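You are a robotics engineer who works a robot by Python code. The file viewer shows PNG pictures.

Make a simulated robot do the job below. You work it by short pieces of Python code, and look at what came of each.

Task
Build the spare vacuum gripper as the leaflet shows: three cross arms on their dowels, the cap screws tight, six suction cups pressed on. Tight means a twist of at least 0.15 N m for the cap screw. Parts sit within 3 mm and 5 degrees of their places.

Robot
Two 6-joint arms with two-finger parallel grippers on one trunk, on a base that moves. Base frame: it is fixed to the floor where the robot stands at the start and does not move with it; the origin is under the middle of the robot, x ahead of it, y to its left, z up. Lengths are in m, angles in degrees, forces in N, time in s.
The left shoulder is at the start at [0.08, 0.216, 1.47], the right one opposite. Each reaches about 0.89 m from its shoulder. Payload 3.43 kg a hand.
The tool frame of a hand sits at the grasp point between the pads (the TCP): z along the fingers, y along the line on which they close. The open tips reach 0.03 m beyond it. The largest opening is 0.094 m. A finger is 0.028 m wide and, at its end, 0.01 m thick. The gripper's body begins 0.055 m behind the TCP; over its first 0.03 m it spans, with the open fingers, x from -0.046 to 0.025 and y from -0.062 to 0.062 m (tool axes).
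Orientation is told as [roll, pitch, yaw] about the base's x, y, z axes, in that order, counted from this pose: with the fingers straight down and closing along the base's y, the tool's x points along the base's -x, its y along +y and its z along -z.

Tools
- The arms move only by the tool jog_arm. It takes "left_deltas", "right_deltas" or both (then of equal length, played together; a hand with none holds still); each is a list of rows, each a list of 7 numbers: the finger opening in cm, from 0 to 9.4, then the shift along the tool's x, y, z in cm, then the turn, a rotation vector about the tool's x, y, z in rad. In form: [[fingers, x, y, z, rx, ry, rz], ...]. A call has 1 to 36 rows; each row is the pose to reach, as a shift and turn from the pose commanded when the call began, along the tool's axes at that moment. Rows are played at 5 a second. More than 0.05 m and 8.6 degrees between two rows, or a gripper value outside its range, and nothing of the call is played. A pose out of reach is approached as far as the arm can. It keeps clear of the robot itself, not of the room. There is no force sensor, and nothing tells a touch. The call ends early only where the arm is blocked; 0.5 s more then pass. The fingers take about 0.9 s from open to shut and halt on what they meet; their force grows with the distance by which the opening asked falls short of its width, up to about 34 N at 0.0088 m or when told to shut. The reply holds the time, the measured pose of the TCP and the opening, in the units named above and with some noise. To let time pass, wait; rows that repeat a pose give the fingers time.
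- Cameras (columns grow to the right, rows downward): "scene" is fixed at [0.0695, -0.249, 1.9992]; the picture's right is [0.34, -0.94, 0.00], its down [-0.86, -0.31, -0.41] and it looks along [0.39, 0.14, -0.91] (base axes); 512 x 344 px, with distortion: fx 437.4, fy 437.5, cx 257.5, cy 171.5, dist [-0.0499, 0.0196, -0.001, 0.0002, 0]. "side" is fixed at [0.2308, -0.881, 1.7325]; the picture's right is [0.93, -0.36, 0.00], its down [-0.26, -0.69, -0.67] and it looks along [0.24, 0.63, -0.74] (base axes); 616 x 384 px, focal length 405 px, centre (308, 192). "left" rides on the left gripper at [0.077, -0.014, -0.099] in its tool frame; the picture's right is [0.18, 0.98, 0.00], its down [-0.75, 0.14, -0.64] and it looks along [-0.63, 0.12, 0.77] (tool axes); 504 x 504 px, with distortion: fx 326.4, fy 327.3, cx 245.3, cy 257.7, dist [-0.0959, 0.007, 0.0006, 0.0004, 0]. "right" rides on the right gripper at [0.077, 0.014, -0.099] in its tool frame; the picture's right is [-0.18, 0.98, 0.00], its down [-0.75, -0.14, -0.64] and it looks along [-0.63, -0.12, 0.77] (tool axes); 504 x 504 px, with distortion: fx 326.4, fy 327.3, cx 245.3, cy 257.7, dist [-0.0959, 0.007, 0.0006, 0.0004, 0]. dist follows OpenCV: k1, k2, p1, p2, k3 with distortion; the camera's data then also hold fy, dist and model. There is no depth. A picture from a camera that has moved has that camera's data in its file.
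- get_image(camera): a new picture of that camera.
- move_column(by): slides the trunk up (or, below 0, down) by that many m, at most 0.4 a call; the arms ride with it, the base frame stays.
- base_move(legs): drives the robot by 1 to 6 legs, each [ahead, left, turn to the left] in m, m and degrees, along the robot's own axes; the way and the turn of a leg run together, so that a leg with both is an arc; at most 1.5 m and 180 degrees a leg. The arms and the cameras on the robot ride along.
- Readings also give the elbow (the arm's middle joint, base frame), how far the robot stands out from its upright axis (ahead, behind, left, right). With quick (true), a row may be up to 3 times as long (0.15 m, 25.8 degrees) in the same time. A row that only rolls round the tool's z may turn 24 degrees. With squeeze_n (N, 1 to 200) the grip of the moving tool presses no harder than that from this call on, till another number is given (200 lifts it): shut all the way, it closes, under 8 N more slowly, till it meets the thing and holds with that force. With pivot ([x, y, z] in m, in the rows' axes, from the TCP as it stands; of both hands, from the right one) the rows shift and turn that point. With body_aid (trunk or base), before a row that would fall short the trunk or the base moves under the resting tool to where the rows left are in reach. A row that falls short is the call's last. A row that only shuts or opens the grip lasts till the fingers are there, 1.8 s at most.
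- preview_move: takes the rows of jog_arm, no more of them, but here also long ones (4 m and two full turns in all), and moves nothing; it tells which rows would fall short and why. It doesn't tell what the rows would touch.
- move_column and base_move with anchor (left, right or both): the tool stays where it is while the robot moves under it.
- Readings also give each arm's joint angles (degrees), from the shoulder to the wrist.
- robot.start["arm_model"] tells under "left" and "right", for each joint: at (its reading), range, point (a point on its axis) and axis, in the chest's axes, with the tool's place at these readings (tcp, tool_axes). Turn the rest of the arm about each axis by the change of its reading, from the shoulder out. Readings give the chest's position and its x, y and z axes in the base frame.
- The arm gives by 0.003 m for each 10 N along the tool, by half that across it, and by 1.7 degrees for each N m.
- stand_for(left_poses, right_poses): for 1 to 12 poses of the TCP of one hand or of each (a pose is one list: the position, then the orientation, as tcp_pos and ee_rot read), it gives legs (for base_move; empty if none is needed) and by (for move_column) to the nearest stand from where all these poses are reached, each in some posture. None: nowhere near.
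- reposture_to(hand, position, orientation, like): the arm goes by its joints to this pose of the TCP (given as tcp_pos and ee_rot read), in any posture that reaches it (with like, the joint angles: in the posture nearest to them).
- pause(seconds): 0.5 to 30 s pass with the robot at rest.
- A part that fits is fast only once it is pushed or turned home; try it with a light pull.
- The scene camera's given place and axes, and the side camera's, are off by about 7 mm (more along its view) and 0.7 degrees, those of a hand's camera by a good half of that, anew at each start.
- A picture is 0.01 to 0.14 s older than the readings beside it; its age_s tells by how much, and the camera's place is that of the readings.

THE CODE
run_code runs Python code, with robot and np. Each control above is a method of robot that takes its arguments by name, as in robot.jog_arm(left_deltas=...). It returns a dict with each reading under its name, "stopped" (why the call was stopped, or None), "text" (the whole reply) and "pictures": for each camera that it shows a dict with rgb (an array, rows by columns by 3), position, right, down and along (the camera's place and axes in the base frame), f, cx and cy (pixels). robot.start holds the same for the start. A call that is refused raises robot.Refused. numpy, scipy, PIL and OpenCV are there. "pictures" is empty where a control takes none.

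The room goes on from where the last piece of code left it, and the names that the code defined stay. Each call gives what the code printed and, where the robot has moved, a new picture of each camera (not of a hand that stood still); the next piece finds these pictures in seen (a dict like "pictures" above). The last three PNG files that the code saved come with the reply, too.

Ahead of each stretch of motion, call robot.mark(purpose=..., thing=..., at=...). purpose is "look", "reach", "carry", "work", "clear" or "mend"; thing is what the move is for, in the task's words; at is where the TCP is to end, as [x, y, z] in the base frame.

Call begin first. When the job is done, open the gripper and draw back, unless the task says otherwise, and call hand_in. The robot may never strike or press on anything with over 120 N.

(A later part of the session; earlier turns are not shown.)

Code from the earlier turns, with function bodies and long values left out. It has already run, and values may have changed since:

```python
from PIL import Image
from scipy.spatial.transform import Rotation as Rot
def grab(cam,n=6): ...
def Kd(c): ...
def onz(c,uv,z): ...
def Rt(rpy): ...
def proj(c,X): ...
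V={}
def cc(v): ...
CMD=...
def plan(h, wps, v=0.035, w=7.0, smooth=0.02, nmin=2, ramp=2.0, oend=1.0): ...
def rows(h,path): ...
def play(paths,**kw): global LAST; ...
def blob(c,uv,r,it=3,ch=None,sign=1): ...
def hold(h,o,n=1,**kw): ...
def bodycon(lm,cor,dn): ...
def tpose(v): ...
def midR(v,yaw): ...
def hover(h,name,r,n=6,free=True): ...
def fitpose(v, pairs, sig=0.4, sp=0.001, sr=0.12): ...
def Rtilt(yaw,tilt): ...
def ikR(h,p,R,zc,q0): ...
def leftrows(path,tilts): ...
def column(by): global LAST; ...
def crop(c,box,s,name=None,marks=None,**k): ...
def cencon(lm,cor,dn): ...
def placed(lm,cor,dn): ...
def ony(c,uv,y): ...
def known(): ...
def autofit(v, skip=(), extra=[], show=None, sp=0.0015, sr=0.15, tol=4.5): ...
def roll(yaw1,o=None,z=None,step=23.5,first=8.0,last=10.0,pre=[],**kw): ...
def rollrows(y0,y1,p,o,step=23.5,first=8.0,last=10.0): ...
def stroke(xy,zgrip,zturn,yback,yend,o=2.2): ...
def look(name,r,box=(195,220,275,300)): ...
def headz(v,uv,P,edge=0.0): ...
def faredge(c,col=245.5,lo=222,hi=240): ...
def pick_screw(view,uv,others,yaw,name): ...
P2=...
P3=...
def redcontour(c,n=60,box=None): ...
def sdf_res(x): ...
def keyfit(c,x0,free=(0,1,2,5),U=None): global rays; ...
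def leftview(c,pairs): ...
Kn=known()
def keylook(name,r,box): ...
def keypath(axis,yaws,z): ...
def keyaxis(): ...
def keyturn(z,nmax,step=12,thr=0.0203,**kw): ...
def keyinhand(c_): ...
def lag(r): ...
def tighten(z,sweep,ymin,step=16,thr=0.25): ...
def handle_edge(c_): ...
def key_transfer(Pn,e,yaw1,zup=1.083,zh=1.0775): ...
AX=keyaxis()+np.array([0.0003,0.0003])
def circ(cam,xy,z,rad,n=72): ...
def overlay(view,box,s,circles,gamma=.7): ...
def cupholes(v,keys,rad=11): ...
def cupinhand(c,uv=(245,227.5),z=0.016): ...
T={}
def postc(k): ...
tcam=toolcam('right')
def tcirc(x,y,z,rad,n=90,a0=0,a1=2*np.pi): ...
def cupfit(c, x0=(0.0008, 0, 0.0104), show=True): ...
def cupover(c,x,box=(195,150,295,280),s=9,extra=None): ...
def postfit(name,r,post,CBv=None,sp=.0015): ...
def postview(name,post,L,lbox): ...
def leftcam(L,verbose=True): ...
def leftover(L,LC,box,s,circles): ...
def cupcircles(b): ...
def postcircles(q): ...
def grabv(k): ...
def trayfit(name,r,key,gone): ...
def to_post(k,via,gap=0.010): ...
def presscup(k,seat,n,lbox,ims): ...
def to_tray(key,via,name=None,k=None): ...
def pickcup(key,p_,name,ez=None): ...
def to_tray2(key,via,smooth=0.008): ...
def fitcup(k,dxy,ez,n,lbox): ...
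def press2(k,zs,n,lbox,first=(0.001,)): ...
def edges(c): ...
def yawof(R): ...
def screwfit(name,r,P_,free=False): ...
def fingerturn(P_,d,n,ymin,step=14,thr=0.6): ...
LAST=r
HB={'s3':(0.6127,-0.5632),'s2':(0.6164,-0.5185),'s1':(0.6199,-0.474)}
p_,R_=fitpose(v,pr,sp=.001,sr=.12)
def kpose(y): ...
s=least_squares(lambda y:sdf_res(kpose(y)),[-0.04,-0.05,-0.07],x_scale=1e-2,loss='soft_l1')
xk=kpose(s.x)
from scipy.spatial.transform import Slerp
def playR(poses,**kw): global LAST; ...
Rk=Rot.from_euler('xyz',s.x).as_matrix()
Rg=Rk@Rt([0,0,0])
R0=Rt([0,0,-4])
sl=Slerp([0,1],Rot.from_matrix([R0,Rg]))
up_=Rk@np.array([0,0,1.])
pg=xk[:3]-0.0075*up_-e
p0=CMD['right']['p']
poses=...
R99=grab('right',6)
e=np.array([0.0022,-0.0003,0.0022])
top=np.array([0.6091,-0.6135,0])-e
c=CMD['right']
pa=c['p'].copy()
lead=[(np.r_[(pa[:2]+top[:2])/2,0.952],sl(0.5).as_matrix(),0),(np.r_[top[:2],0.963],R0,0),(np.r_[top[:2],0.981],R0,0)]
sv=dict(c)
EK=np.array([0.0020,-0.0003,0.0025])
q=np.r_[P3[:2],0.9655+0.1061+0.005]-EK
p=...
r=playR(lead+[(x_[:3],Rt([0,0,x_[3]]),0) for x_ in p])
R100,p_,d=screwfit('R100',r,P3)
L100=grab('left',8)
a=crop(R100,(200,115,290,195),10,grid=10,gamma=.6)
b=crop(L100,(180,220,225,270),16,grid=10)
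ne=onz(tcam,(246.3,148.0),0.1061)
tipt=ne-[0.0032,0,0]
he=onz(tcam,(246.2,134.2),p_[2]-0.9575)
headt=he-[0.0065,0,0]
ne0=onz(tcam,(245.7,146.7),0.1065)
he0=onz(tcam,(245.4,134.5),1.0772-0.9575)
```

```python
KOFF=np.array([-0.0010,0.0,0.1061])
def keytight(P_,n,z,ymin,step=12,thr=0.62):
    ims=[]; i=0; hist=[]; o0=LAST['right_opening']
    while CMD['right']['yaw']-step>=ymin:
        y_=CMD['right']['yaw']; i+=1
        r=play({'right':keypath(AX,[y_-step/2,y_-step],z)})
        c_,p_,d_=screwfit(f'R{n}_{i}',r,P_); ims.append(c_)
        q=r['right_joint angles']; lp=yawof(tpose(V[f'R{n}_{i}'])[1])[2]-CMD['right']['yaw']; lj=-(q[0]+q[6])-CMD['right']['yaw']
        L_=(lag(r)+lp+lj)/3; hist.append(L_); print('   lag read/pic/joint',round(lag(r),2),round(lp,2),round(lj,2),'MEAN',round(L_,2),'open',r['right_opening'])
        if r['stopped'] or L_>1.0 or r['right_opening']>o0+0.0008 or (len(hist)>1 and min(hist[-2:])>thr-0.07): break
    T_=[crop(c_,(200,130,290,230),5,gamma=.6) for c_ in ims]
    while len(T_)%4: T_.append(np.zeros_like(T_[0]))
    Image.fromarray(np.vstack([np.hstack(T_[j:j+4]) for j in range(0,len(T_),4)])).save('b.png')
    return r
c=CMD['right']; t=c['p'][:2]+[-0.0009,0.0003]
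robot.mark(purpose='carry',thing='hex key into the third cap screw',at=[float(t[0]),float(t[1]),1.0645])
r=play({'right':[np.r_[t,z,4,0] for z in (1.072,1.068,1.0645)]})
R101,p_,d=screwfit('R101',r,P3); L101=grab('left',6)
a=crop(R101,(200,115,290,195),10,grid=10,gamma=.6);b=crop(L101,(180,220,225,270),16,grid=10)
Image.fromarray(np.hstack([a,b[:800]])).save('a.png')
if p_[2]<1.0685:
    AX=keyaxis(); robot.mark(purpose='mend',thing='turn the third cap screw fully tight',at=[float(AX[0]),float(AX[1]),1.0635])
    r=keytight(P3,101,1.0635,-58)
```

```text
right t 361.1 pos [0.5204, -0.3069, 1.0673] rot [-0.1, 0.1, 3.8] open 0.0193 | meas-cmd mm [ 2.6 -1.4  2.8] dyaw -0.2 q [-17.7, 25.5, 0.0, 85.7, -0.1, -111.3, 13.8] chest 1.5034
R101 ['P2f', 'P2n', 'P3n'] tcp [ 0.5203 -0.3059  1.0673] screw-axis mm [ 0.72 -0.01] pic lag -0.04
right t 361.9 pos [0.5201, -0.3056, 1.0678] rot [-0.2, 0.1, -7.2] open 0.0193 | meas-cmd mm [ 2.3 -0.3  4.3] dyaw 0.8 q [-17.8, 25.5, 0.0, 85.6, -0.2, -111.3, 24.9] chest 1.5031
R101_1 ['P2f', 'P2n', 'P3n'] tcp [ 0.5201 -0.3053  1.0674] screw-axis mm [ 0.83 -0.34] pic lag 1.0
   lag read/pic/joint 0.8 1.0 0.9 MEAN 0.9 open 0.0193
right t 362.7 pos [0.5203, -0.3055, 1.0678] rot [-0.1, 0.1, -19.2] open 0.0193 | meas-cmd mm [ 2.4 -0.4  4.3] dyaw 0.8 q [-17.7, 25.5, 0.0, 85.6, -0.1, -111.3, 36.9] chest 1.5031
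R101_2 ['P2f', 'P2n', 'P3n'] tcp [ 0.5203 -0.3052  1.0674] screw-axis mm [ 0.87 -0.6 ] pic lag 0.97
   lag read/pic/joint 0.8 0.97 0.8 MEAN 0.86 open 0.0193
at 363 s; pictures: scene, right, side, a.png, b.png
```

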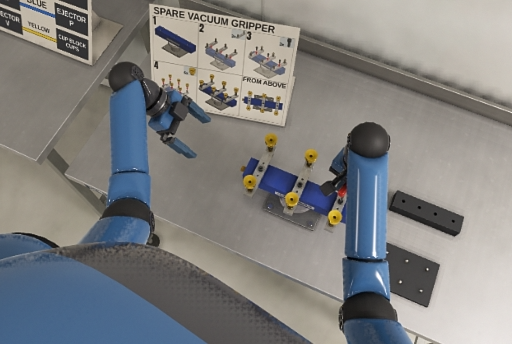

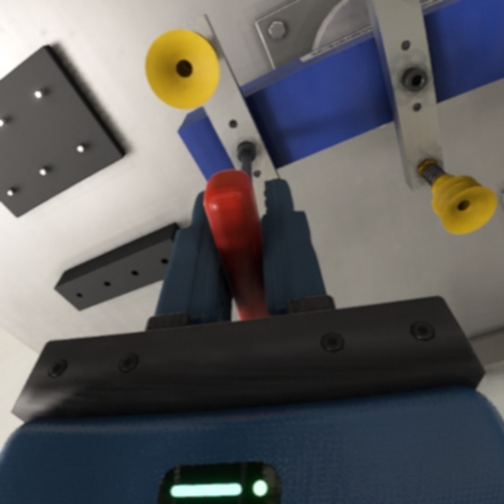

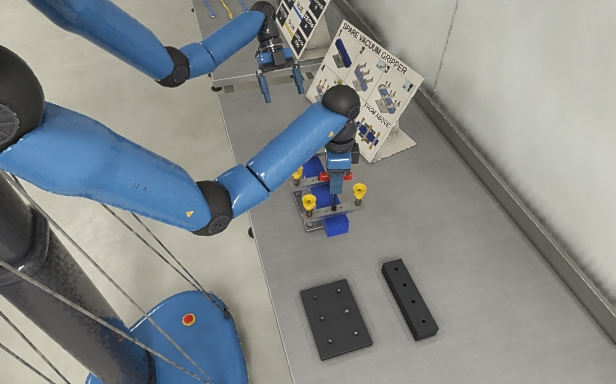

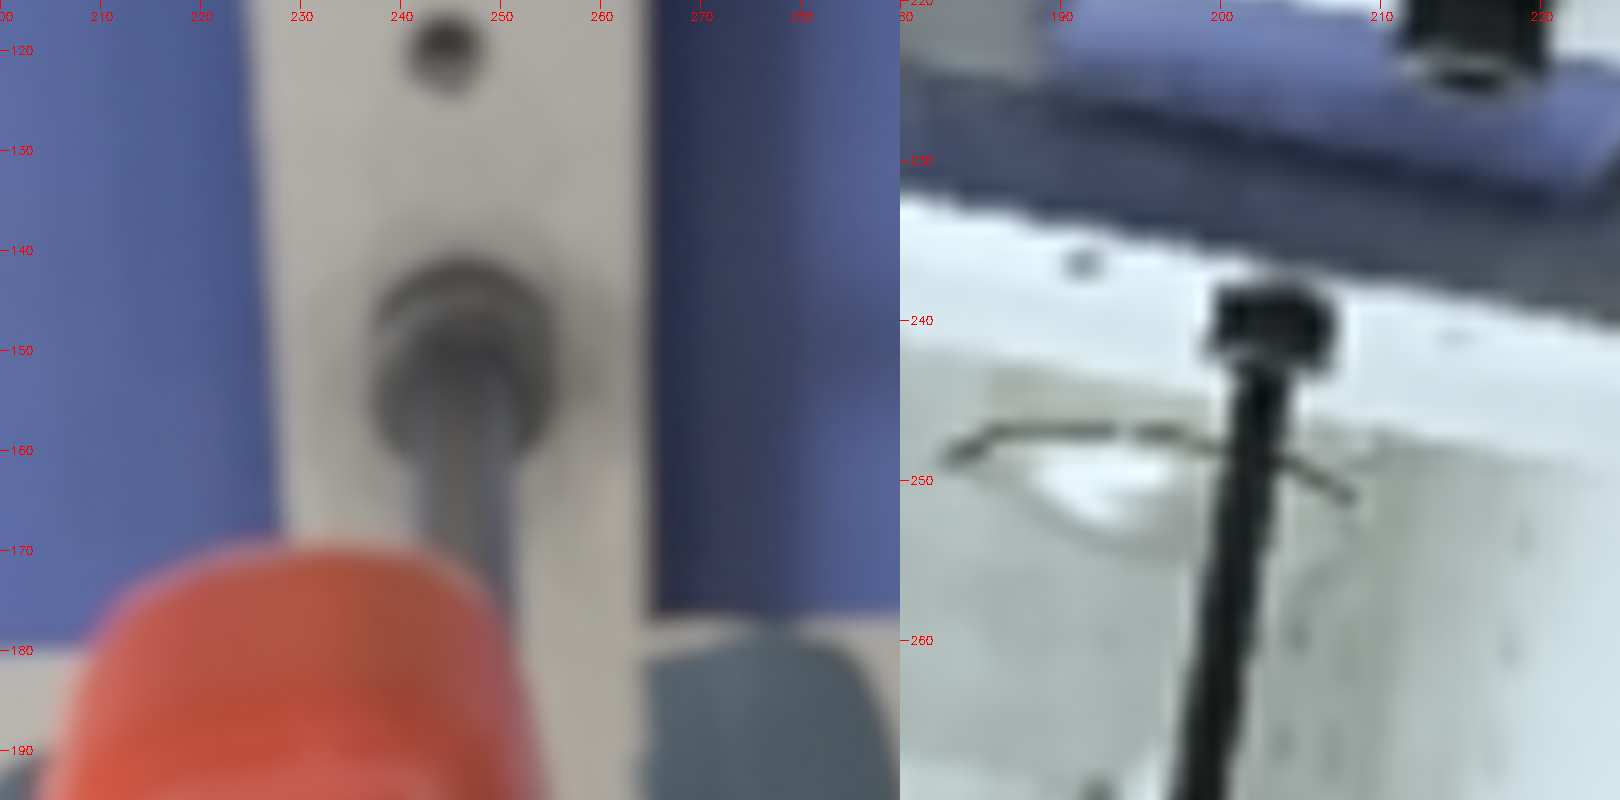

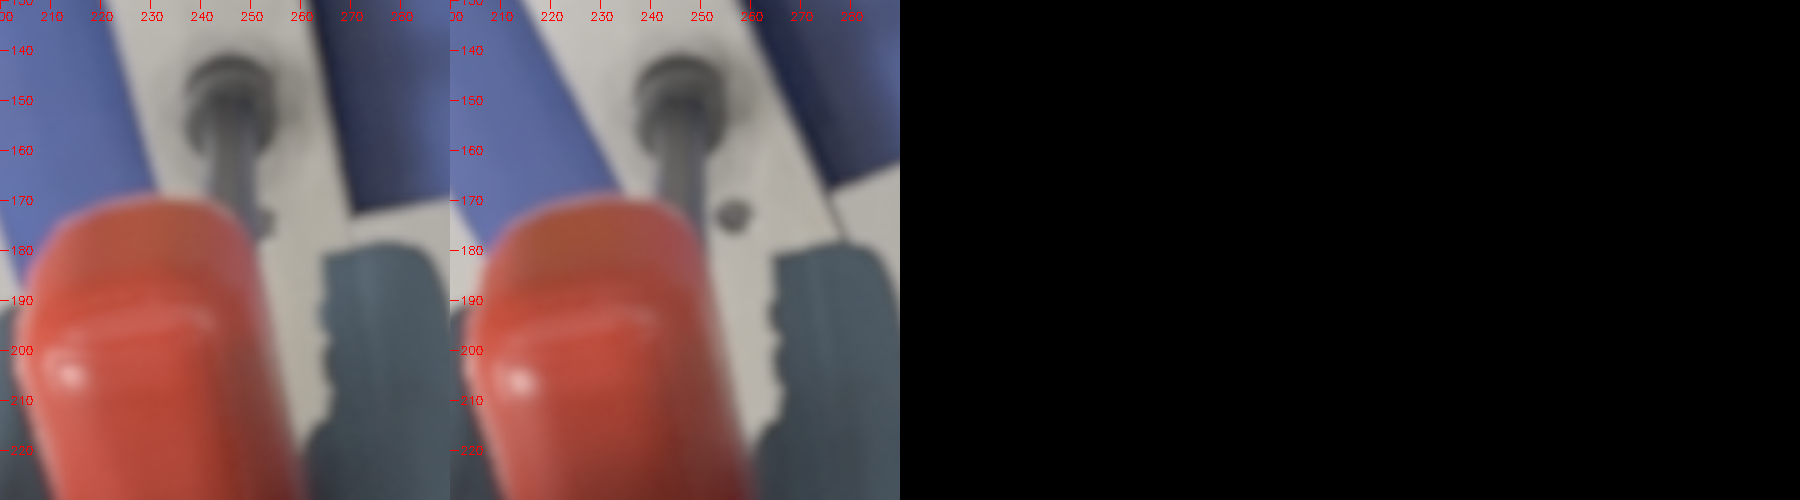

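```python
c=CMD['right'];y0=c['yaw'];z0=c['p'][2]
pre=keypath(AX,[y0+3.0],z0+0.001)+keypath(AX,[y0+4],z0+0.005)+keypath(AX,[y0+4],z0+0.010)+keypath(AX,[y0+4.5],z0+0.016)
EK=np.array([0.0024,-0.0003,0.0027]); tgt=P2[:2]-EK[:2]-(Rt([0,0,18])@KOFF)[:2]
sv=dict(c);c.update(p=pre[-1][:3].copy(),yaw=float(pre[-1][3])); a=pre[-1]
p=plan('right',[(a[0],a[1]+.006,1.083,a[3]+3,0),(tgt[0],tgt[1]-.005,1.081,16,0),(tgt[0],tgt[1],1.074,18,0)],v=0.028,w=7,smooth=0.005)
c.update(sv); path=pre+p
pv=robot.preview_move(right_deltas=rows('right',path)); print(len(path),pv['text'])
robot.mark(purpose='carry',thing='hex key to the second cap screw',at=[float(tgt[0]),float(tgt[1]),1.074])
r=play({'right':path})
R102,p_,d=screwfit('R102',r,P2); L102=grab('left',8); print(keyinhand(R102)[:6])
a=crop(R102,(200,115,290,195),10,grid=10,gamma=.6);b=crop(L102,(192,203,237,253),16,grid=10)
Image.fromarray(np.hstack([a,b[:800]])).save('a.png'); print(p_-CMD['right']['p'])
```

```text
11 every row is in reach
right t 365.1 pos [0.5273, -0.1964, 1.0751] rot [-0.1, 0.0, 18.1] open 0.0193 | meas-cmd mm [ 2.3 -0.1  1.1] dyaw 0.1 q [-28.4, 34.0, 0.0, 72.9, -0.1, -106.9, 10.2] chest 1.5047
R102 ['P1f', 'P1n', 'P2n', 'P3f', 'P3n'] tcp [ 0.5278 -0.1958  1.0752] screw-axis mm [ 0.38 -0.08] pic lag 0.16
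rms 0.46 -0.04
[-0.0014  0.     -0.0063  3.1416  0.     -0.0084]
[0.0028 0.0005 0.0012]
at 365 s; pictures: scene, right, side, a.png
```

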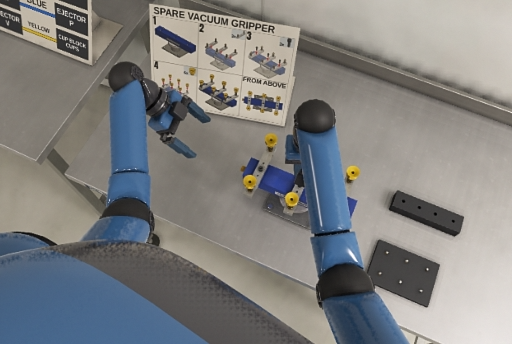

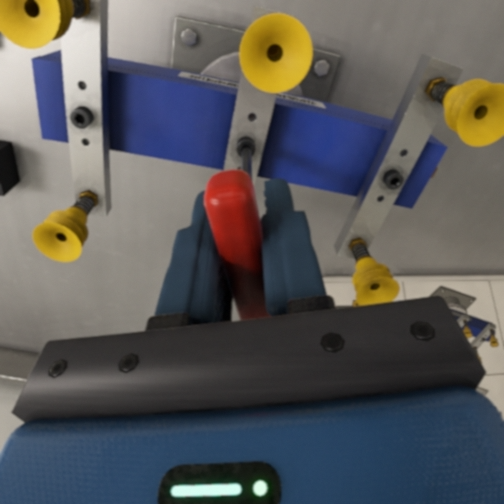

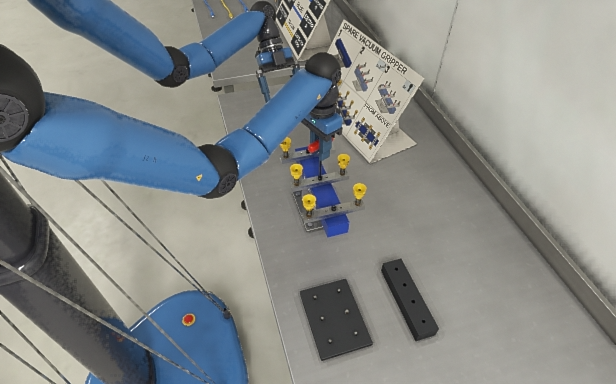

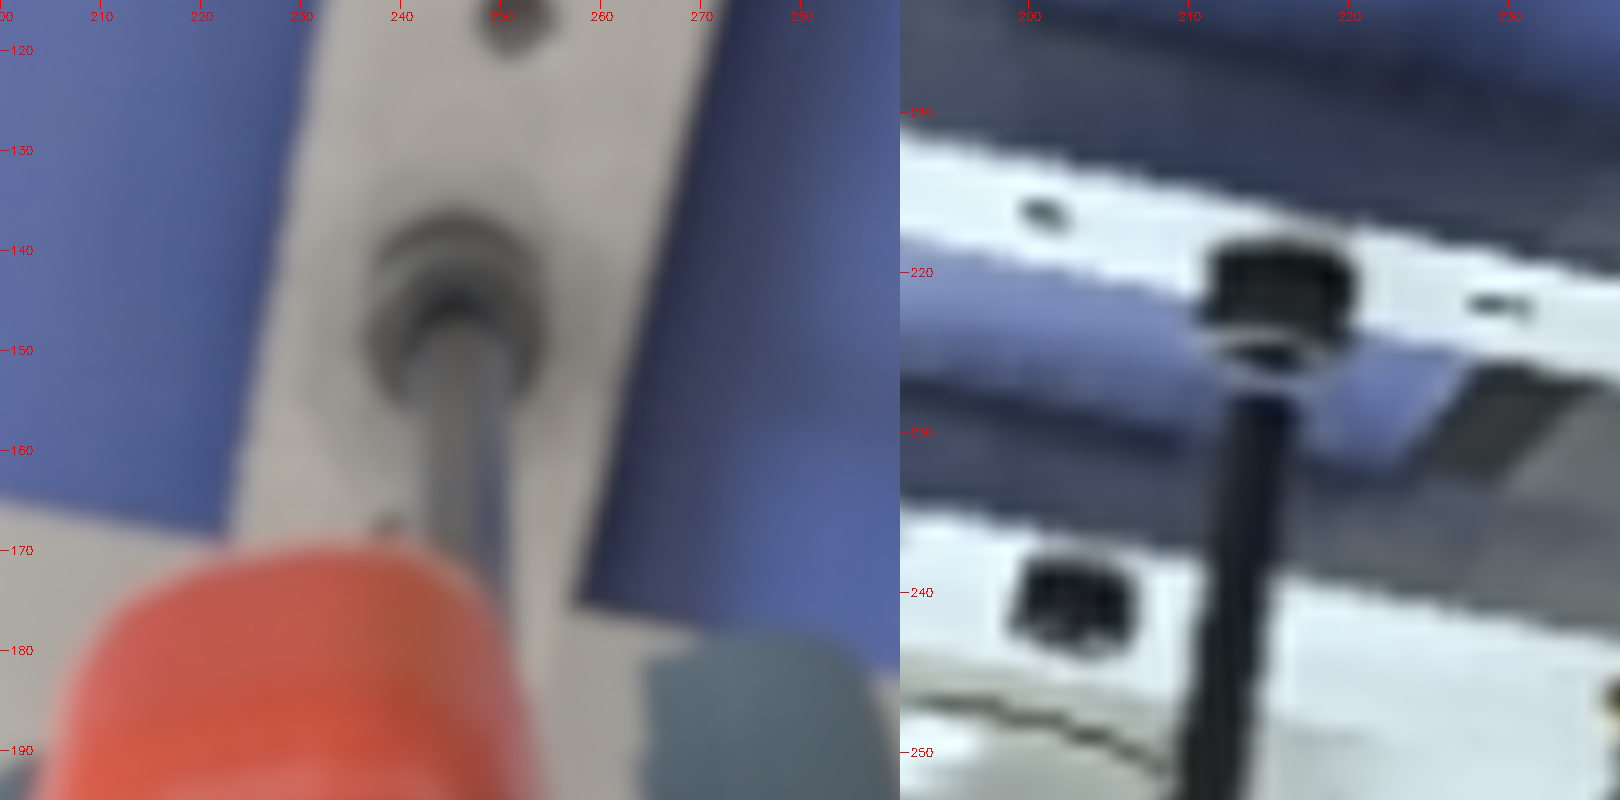

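```python
c=CMD['right']; t=c['p'][:2]+[-0.0001,-0.0001]
robot.mark(purpose='carry',thing='hex key into the second cap screw',at=[float(t[0]),float(t[1]),1.0655])
r=play({'right':[np.r_[t,z,18,0] for z in (1.072,1.0685,1.0655)]})
R103,p_,d=screwfit('R103',r,P2); L103=grab('left',6)
a=crop(R103,(200,115,290,195),10,grid=10,gamma=.6);b=crop(L103,(192,203,237,253),16,grid=10)
Image.fromarray(np.hstack([a,b[:800]])).save('a.png')
AX=keyaxis(); robot.mark(purpose='mend',thing='turn the second cap screw fully tight',at=[float(AX[0]),float(AX[1]),1.064])
r=keytight(P2,103,1.064,-70)
```

```text
right t 366.0 pos [0.5271, -0.1963, 1.0681] rot [0.0, -0.1, 17.9] open 0.0193 | meas-cmd mm [2.2 0.1 2.6] dyaw -0.1 q [-28.4, 33.6, 0.0, 72.2, -0.1, -105.6, 10.3] chest 1.5047
R103 ['P1f', 'P1n', 'P2n', 'P3f', 'P3n'] tcp [ 0.5274 -0.1963  1.067 ] screw-axis mm [0.66 0.19] pic lag 0.03
right t 366.8 pos [0.5274, -0.1959, 1.0681] rot [-0.1, 0.2, 6.8] open 0.0193 | meas-cmd mm [2.6 0.3 4.1] dyaw 0.8 q [-28.4, 33.8, 0.0, 71.8, 0.0, -105.6, 21.5] chest 1.5047
R103_1 ['P1f', 'P1n', 'P2n', 'P3f', 'P3n'] tcp [ 0.5279 -0.196   1.067 ] screw-axis mm [0.56 0.07] pic lag 0.99
   lag read/pic/joint 0.8 0.99 0.9 MEAN 0.9 open 0.0193
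right t 367.5 pos [0.5274, -0.1958, 1.0681] rot [0.0, 0.2, -5.2] open 0.0193 | meas-cmd mm [2.6 0.2 4.1] dyaw 0.8 q [-28.4, 33.8, 0.0, 71.8, 0.1, -105.6, 33.6] chest 1.5047
R103_2 ['P1f', 'P1n', 'P2n', 'P3f', 'P3n'] tcp [ 0.5279 -0.1962  1.0669] screw-axis mm [ 0.56 -0.02] pic lag 0.89
   lag read/pic/joint 0.8 0.89 0.8 MEAN 0.83 open 0.0193
at 367 s; pictures: scene, right, side, a.png, b.png
```

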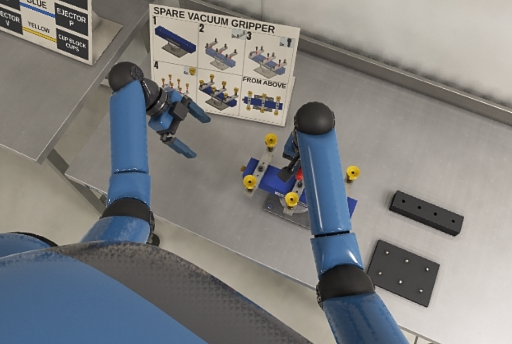

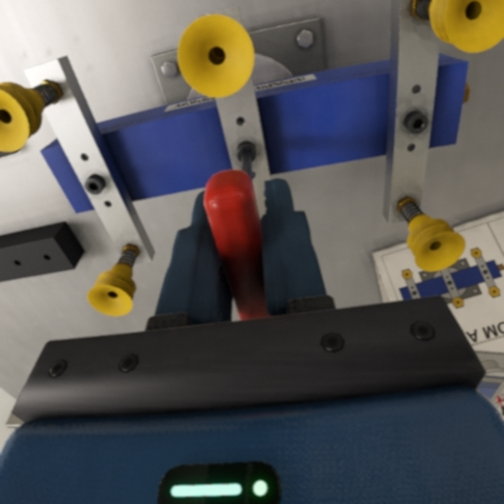

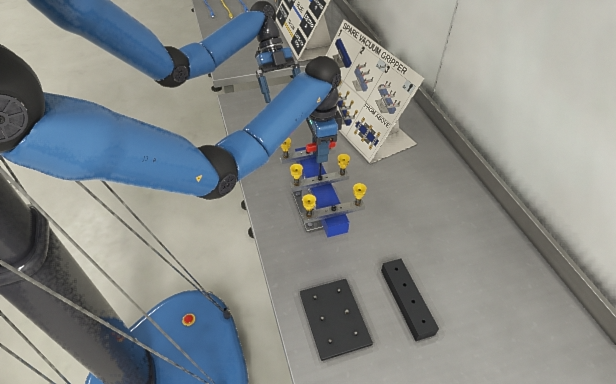

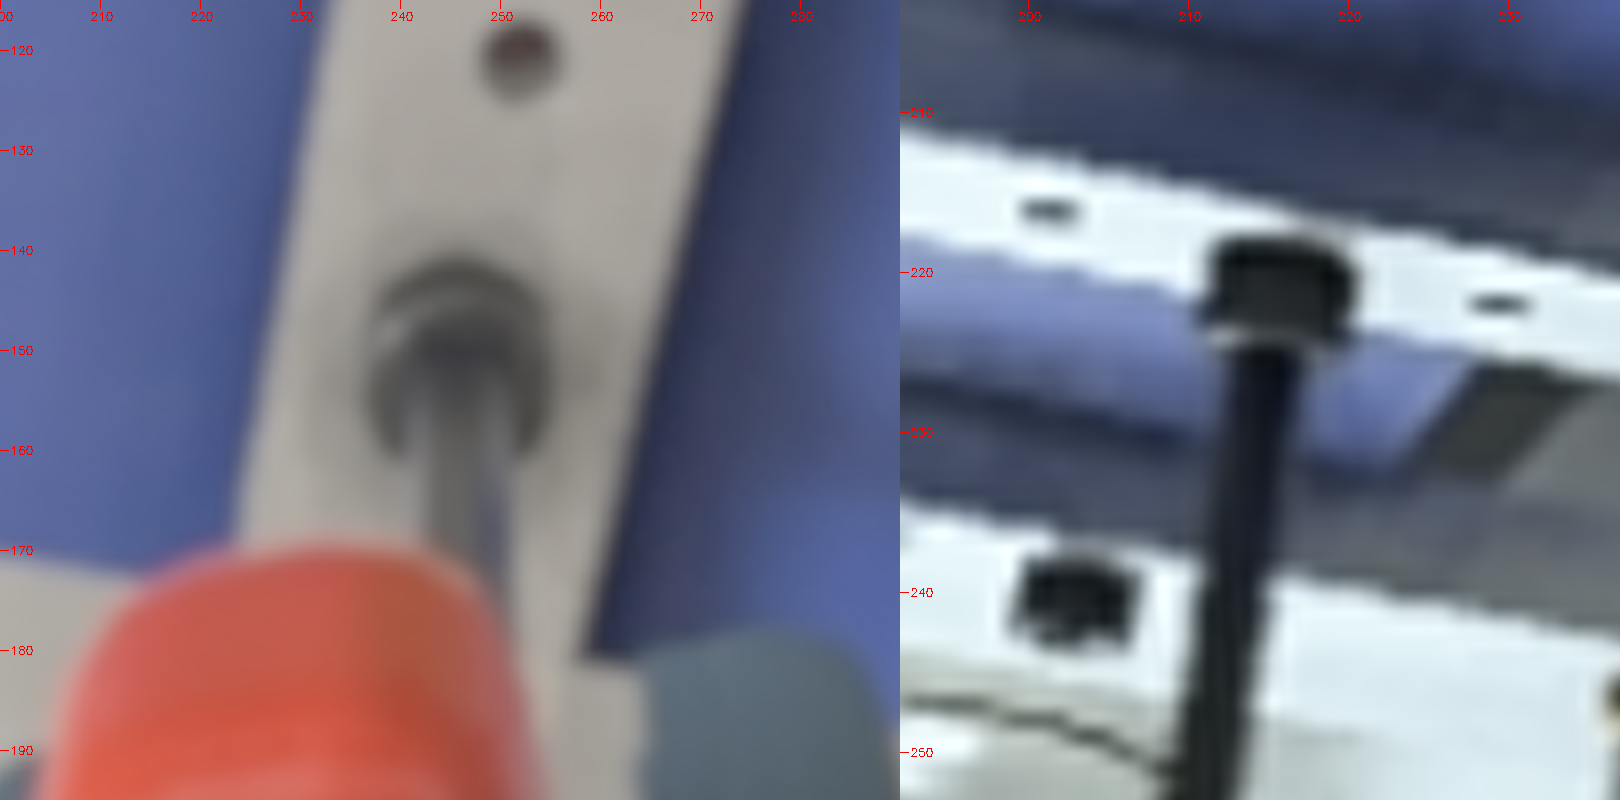

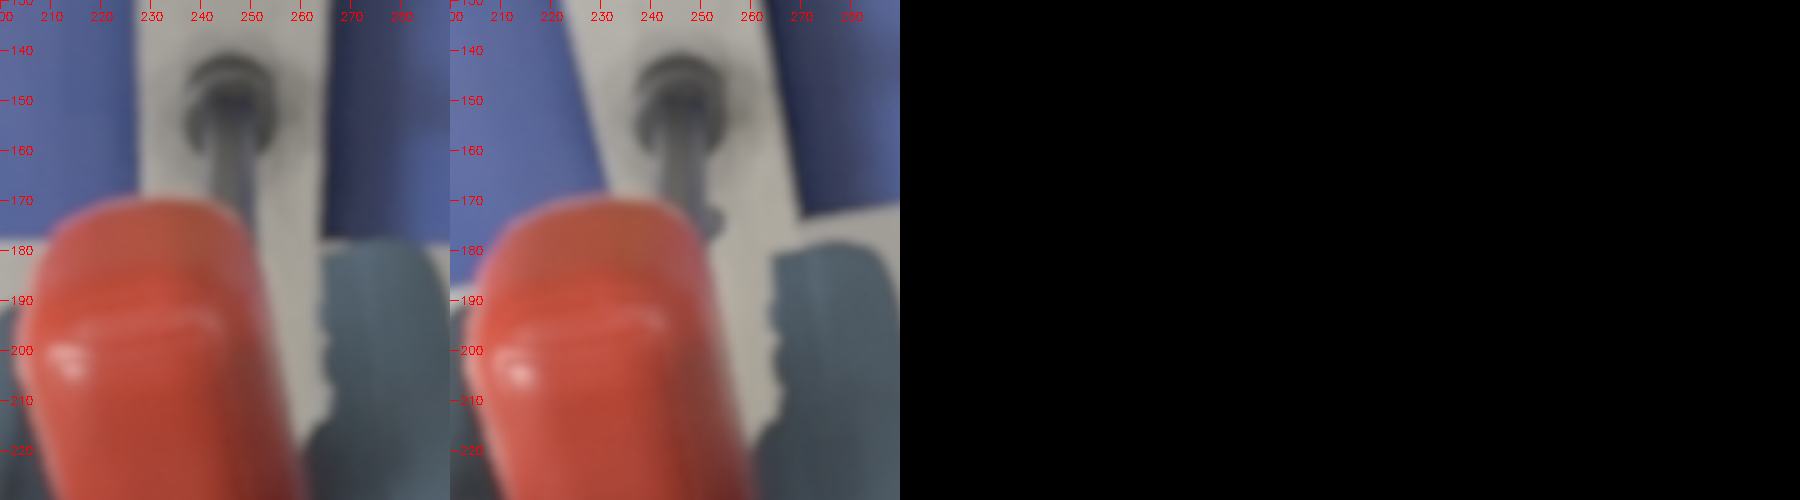

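```python
c=CMD['right'];y0=c['yaw'];z0=c['p'][2]
pre=keypath(AX,[y0+3.0],z0+0.001)+keypath(AX,[y0+4],z0+0.005)+keypath(AX,[y0+4],z0+0.010)+keypath(AX,[y0+4],z0+0.016)
tgt=np.array([0.6090,-0.6135])-[0.0026,-0.0004]-(Rt([0,0,-4])@KOFF)[:2]
sv=dict(c);c.update(p=pre[-1][:3].copy(),yaw=float(pre[-1][3])); a=pre[-1]
p=plan('right',[(a[0],a[1]-.012,1.084,a[3],0),(0.52,-0.345,1.083,-3,0),(0.56,-0.46,1.068,-4,0),(tgt[0],tgt[1]+.003,1.008,-4,0),(tgt[0],tgt[1],0.985,-4,0)],v=0.038,w=7,smooth=0.01)
c.update(sv); path=pre+p; print(np.round(path,3)[:,:3].tolist())
pv=robot.preview_move(right_deltas=rows('right',path+[np.r_[tgt,z,-4,0] for z in (0.96,0.947)])); print(len(path),pv['text'])
if 'every row' in pv['text']:
    robot.mark(purpose='carry',thing='hex key back to its block',at=[float(tgt[0]),float(tgt[1]),0.985])
    r=play({'right':path})
    R104=hover('right','R104',r,6,free=False); v=V['R104']; cam=cc(v)
    pr=[(np.r_[HB[k],0.8748],blob(R104,proj(cam,np.r_[HB[k],0.8748])[0],9.5)[0]) for k in HB]
    p_,R_=fitpose(v,pr,sp=.001,sr=.12); print(p_,(p_-CMD['right']['p'])*1000,'hole-tip',(np.array([0.6089,-0.6135,0.8748])-p_-R_@KOFF)*1000)
    Image.fromarray(crop(R104,(215,115,280,185),13,grid=10,gamma=.5)).save('a.png')
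```

```text
[[0.525, -0.196, 1.065], [0.525, -0.196, 1.069], [0.525, -0.196, 1.074], [0.525, -0.196, 1.08], [0.525, -0.205, 1.082], [0.524, -0.231, 1.084], [0.523, -0.266, 1.084], [0.522, -0.302, 1.083], [0.521, -0.337, 1.083], [0.529, -0.371, 1.08], [0.541, -0.404, 1.075], [0.552, -0.437, 1.071], [0.563, -0.47, 1.064], [0.573, -0.502, 1.051], [0.582, -0.533, 1.039], [0.592, -0.565, 1.026], [0.601, -0.596, 1.013], [0.605, -0.612, 0.994], [0.605, -0.613, 0.985]]
19 every row is in reach
right t 371.7 pos [0.6056, -0.6129, 0.9875] rot [-0.3, 0.0, -3.8] open 0.0193 | meas-cmd mm [0.2 0.1 2.5] dyaw 0.2 q [15.4, 41.9, 0.0, 42.9, -0.3, -84.7, -11.6] chest 1.5047
fit dn [ 0.51  0.09 -0.08] [ 0.03 -0.02 -0.12] res px [-0.  -0.6  0.1  0.1 -0.1  0.5]
[ 0.6061 -0.6128  0.9874] [0.7099 0.2244 2.4202] hole-tip [ 1.798  -0.1247 -6.5216]
at 372 s; pictures: scene, right, side, a.png
```

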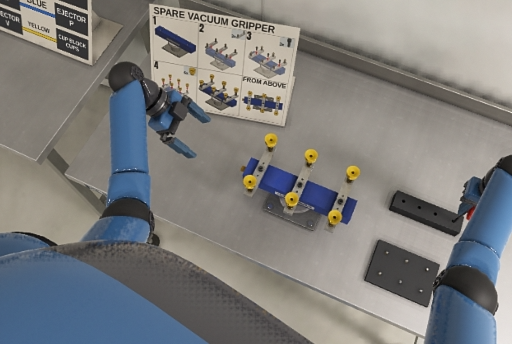

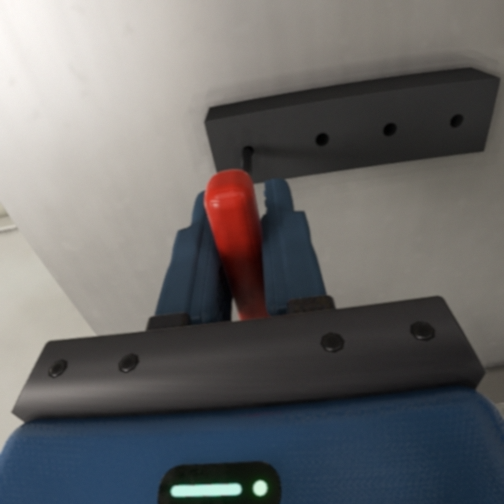

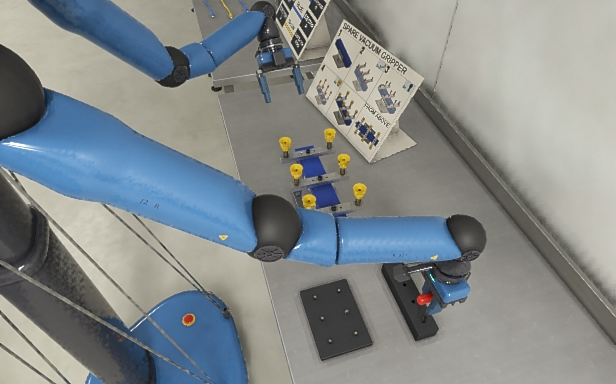

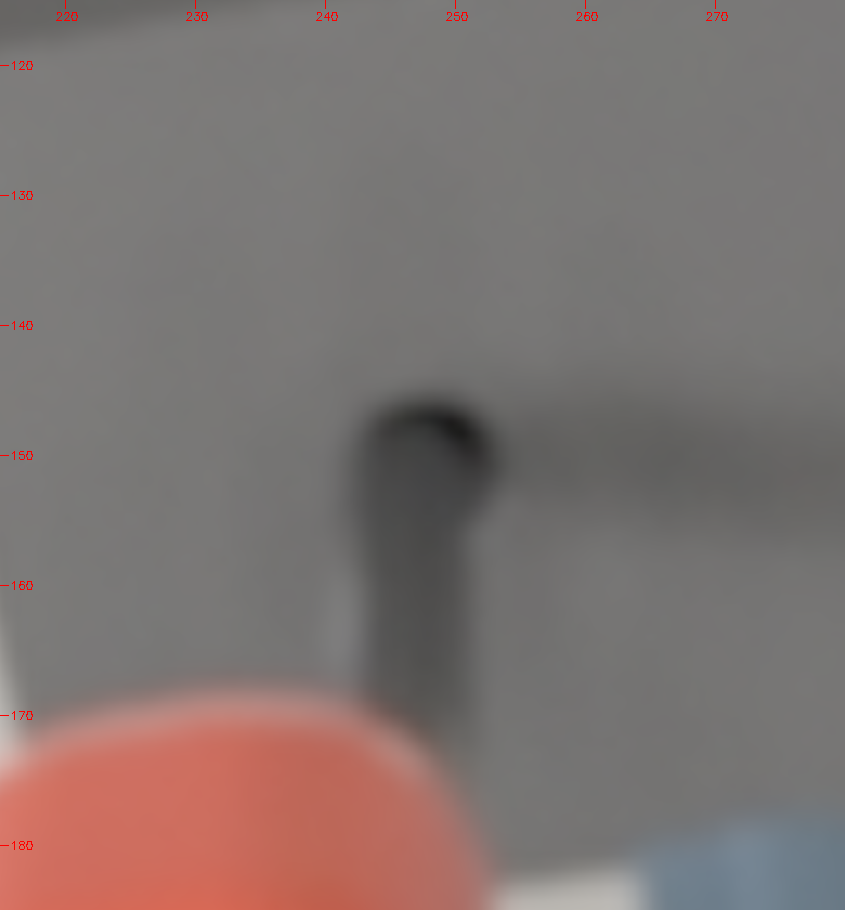

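```python
cam=cc(v); hole=onz(cam,(247.8,150.6),0.8748); tip=onz(cam,(246.4,152.2),p_[2]-0.1061); dd=(hole-tip)[:2]; print(dd*1000)
t=CMD['right']['p'][:2]+dd+[0.0004,0]
robot.mark(purpose='carry',thing='hex key into its block',at=[float(t[0]),float(t[1]),0.947])
r=play({'right':[np.r_[t,z,-4,0] for z in (0.9835,0.980,0.975,0.968,0.959,0.951,0.947)]})
R105=hover('right','R105',r,4,free=False); print(keyinhand(R105)[:3])
if r['right_tcp_pos'][2]<0.952 and not r['stopped']:
    robot.mark(purpose='clear',thing='hex key',at=[0.50,-0.56,1.07])
    r=hold('right',4.6)
    p=plan('right',[(t[0],t[1],1.015,-4,4.8),(0.51,-0.565,1.065,-4,9.4)],v=0.035,smooth=0.01)
    pv=robot.preview_move(right_deltas=rows('right',p)); print(pv['text'])
    if 'every row' in pv['text']: r=play({'right':p})
    S2_=grab('scene',12); D2_=grab('side',12); L106=grab('left',12)
    vl=leftcam(L106); cam=cc(vl)
    pr=[(Kn['P1f'],blob(L106,(256.8,192.5),4)[0]),(Kn['P1n'],blob(L106,(217.8,184.5),4)[0]),(Kn['P2f'],blob(L106,(229.3,222),3)[0]),(Kn['P2n'],blob(L106,(201.3,216.2),3)[0]),(Kn['P3n'],blob(L106,(191.3,236.3),2.5)[0])]
    print([np.round(b,1) for a_,b in pr]); fitpose(vl,pr,sp=.004,sr=.2); LC2=cc(vl)
    cs=[]
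    for k in T: cs+=cupcircles(np.r_[T[k][:2],0.9828])[3:]
    Image.fromarray(leftover(L106,LC2,(140,145,325,295),9,cs)).save('a.png')
    Image.fromarray(np.hstack([crop(S2_,(230,120,380,245),6),crop(D2_,(330,245,480,370),6)])).save('b.png')
```

```text
[1.6558 0.5284]
right t 373.6 pos [0.6089, -0.6131, 0.9508] rot [-0.3, 0.1, -3.9] open 0.0193 | meas-cmd mm [ 1.4 -0.6  3.8] dyaw 0.1 q [15.3, 48.0, 0.0, 24.1, -0.3, -72.0, -11.4] chest 1.5035
rms 0.55 -0.18
[-0.0007  0.     -0.0075]
right t 374.3 pos [0.6093, -0.6131, 0.9506] rot [-0.3, 0.1, -3.9] open 0.0456 | meas-cmd mm [ 1.8 -0.6  3.6] dyaw 0.1 q [15.3, 48.4, 0.0, 23.3, -0.3, -71.6, -11.4] chest 1.5035
every row is in reach
right t 376.4 pos [0.5101, -0.5649, 1.069] rot [-0.2, -0.1, -4.0] open 0.0915 | meas-cmd mm [0.1 0.1 4. ] dyaw 0.0 q [13.1, 22.2, 0.0, 91.0, -0.1, -113.0, -9.1] chest 1.5035
[array([255.2, 191.5]), array([218.4, 183.1]), array([229.8, 222.6]), array([201.6, 216.2]), array([192.2, 232.7])]
fit dn [1.07 2.09 0.19] [-0.21  0.07  0.09] res px [-0.1  0.1 -0.1 -0.   0.3 -0.8  0.2 -0.1 -0.3  3.4]
at 376 s; pictures: scene, right, side, a.png, b.png
```

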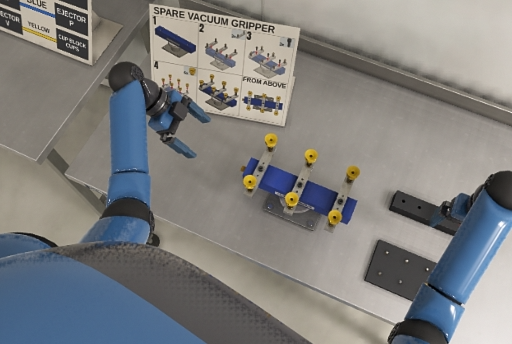

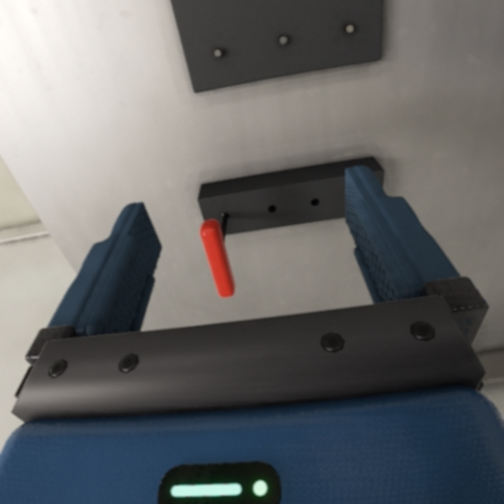

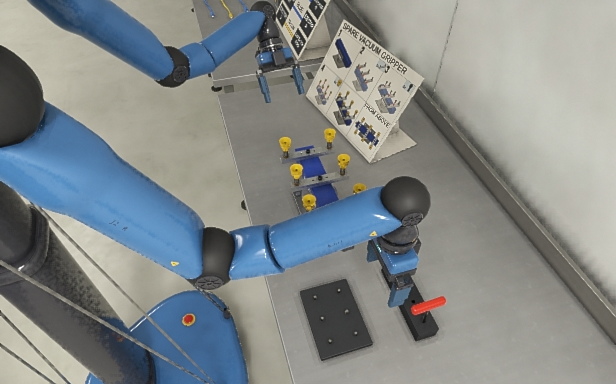

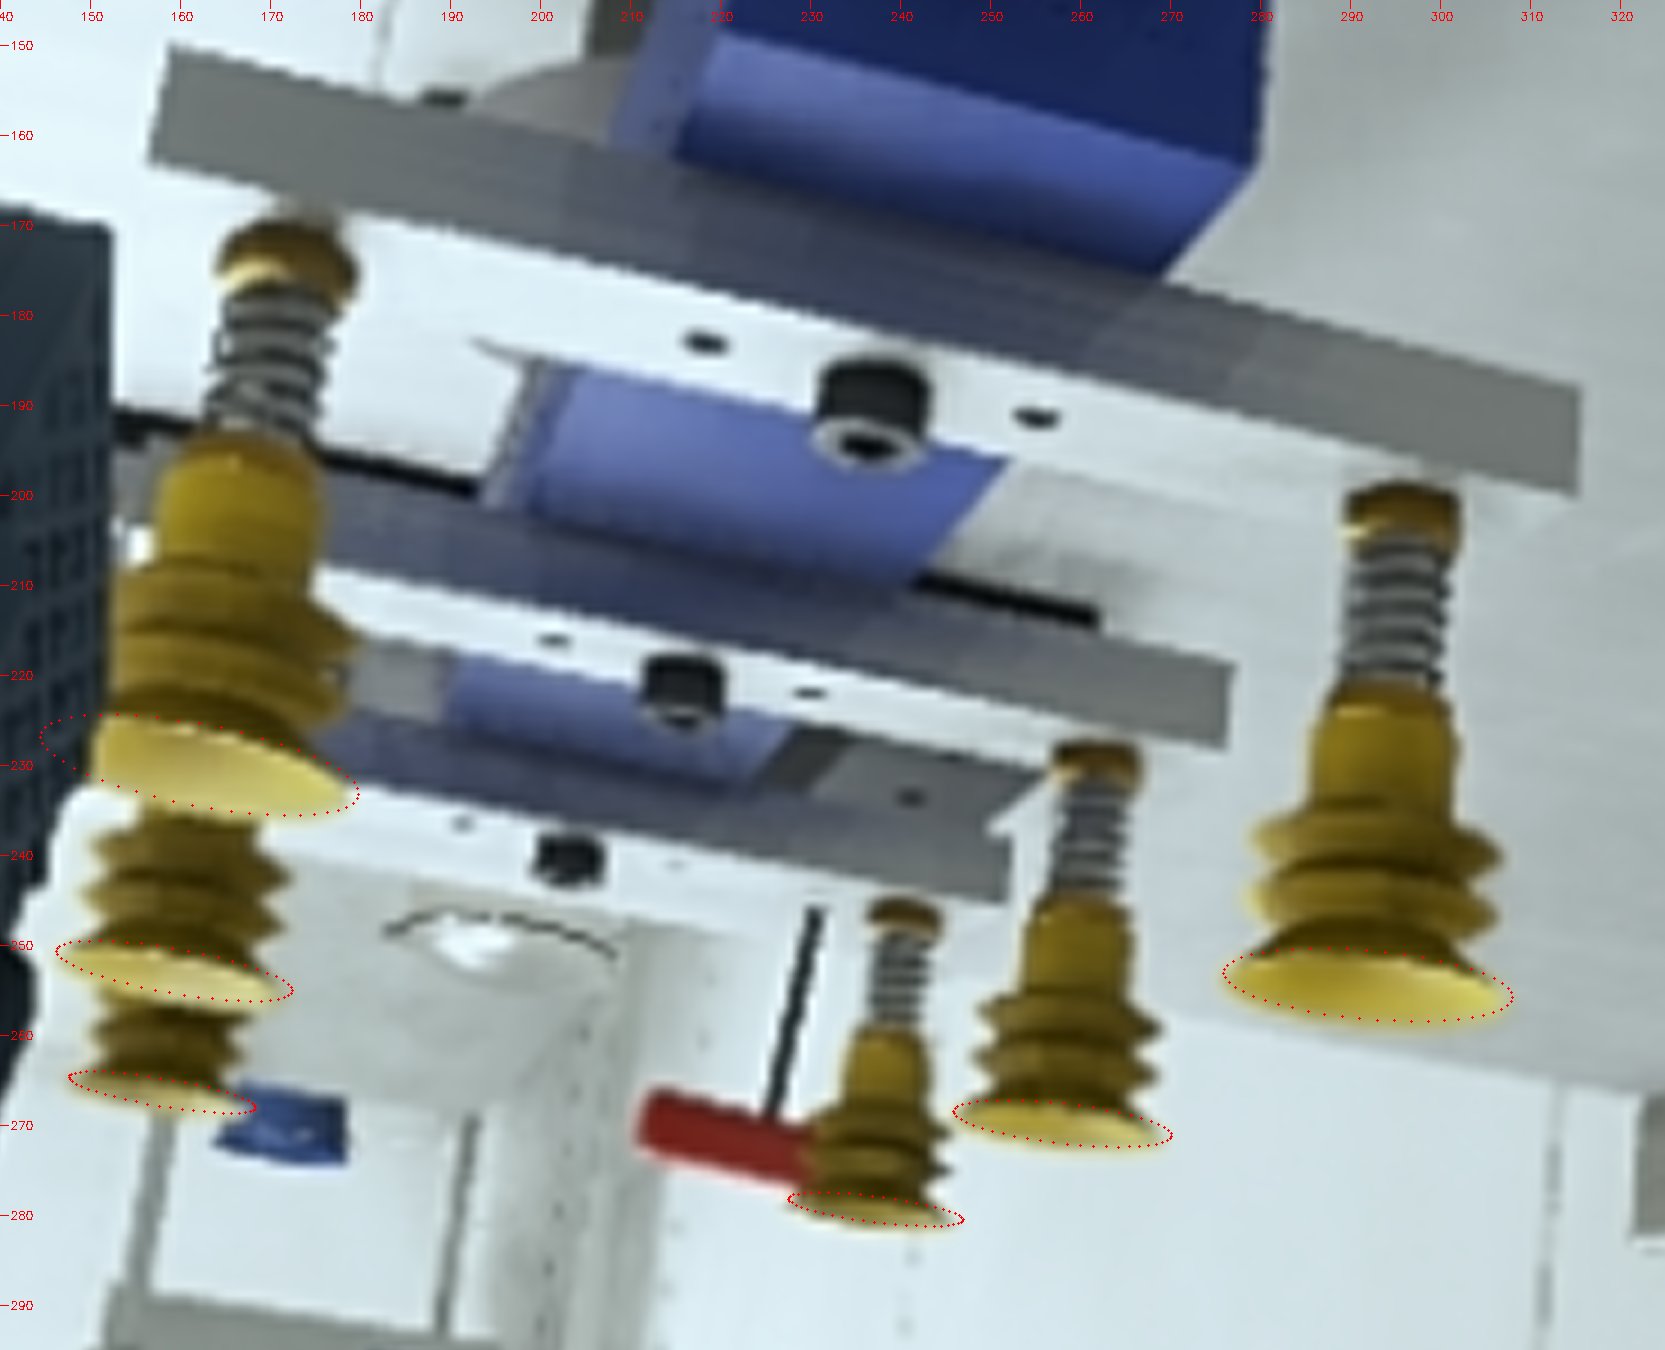

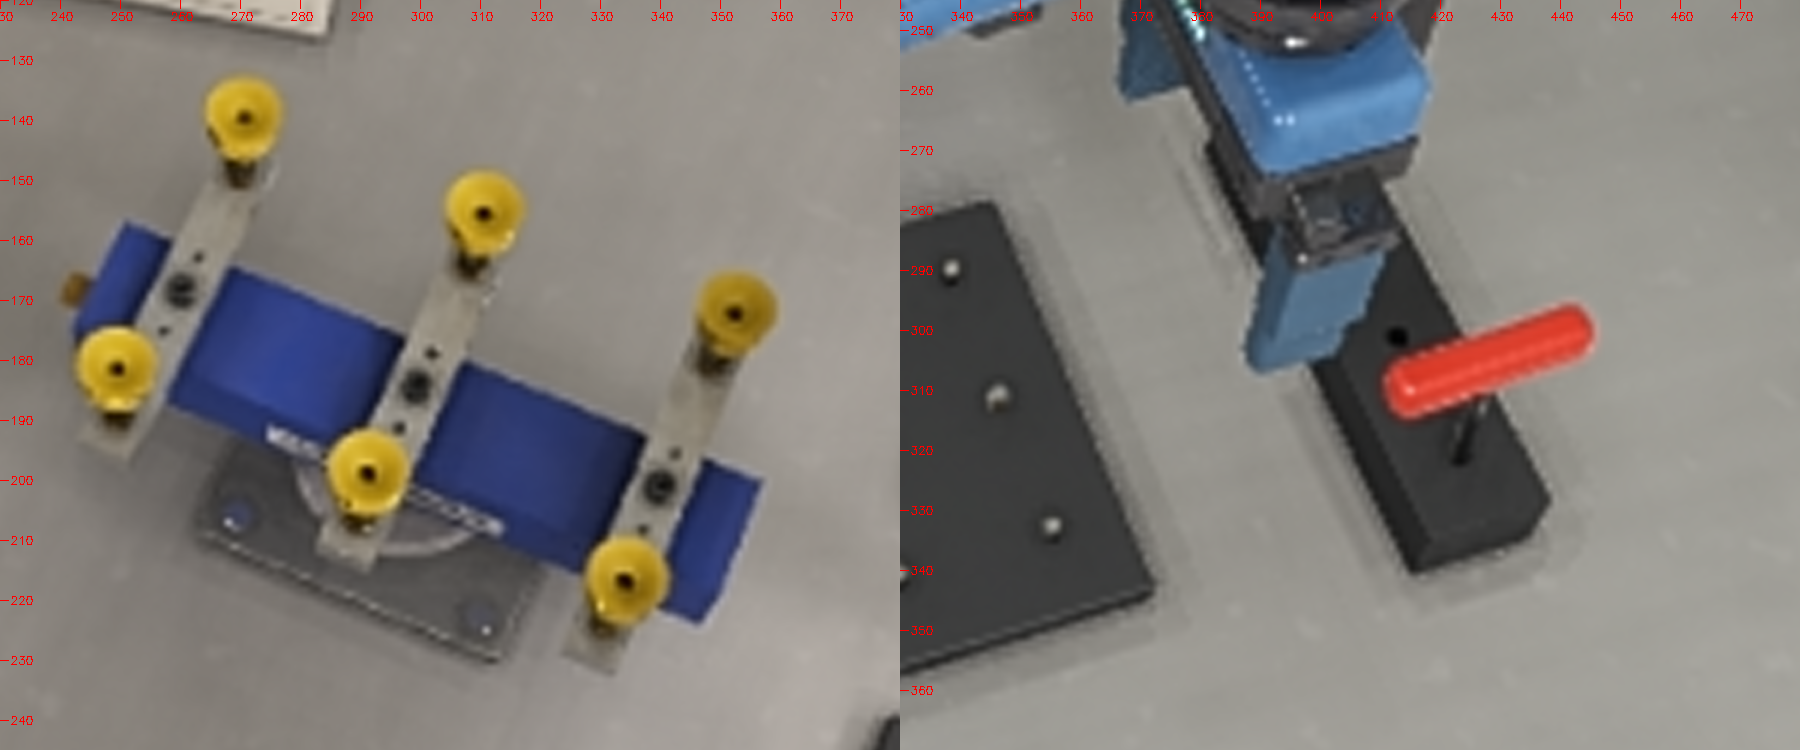

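Request:
hand_in()

```text
Handed in.
```

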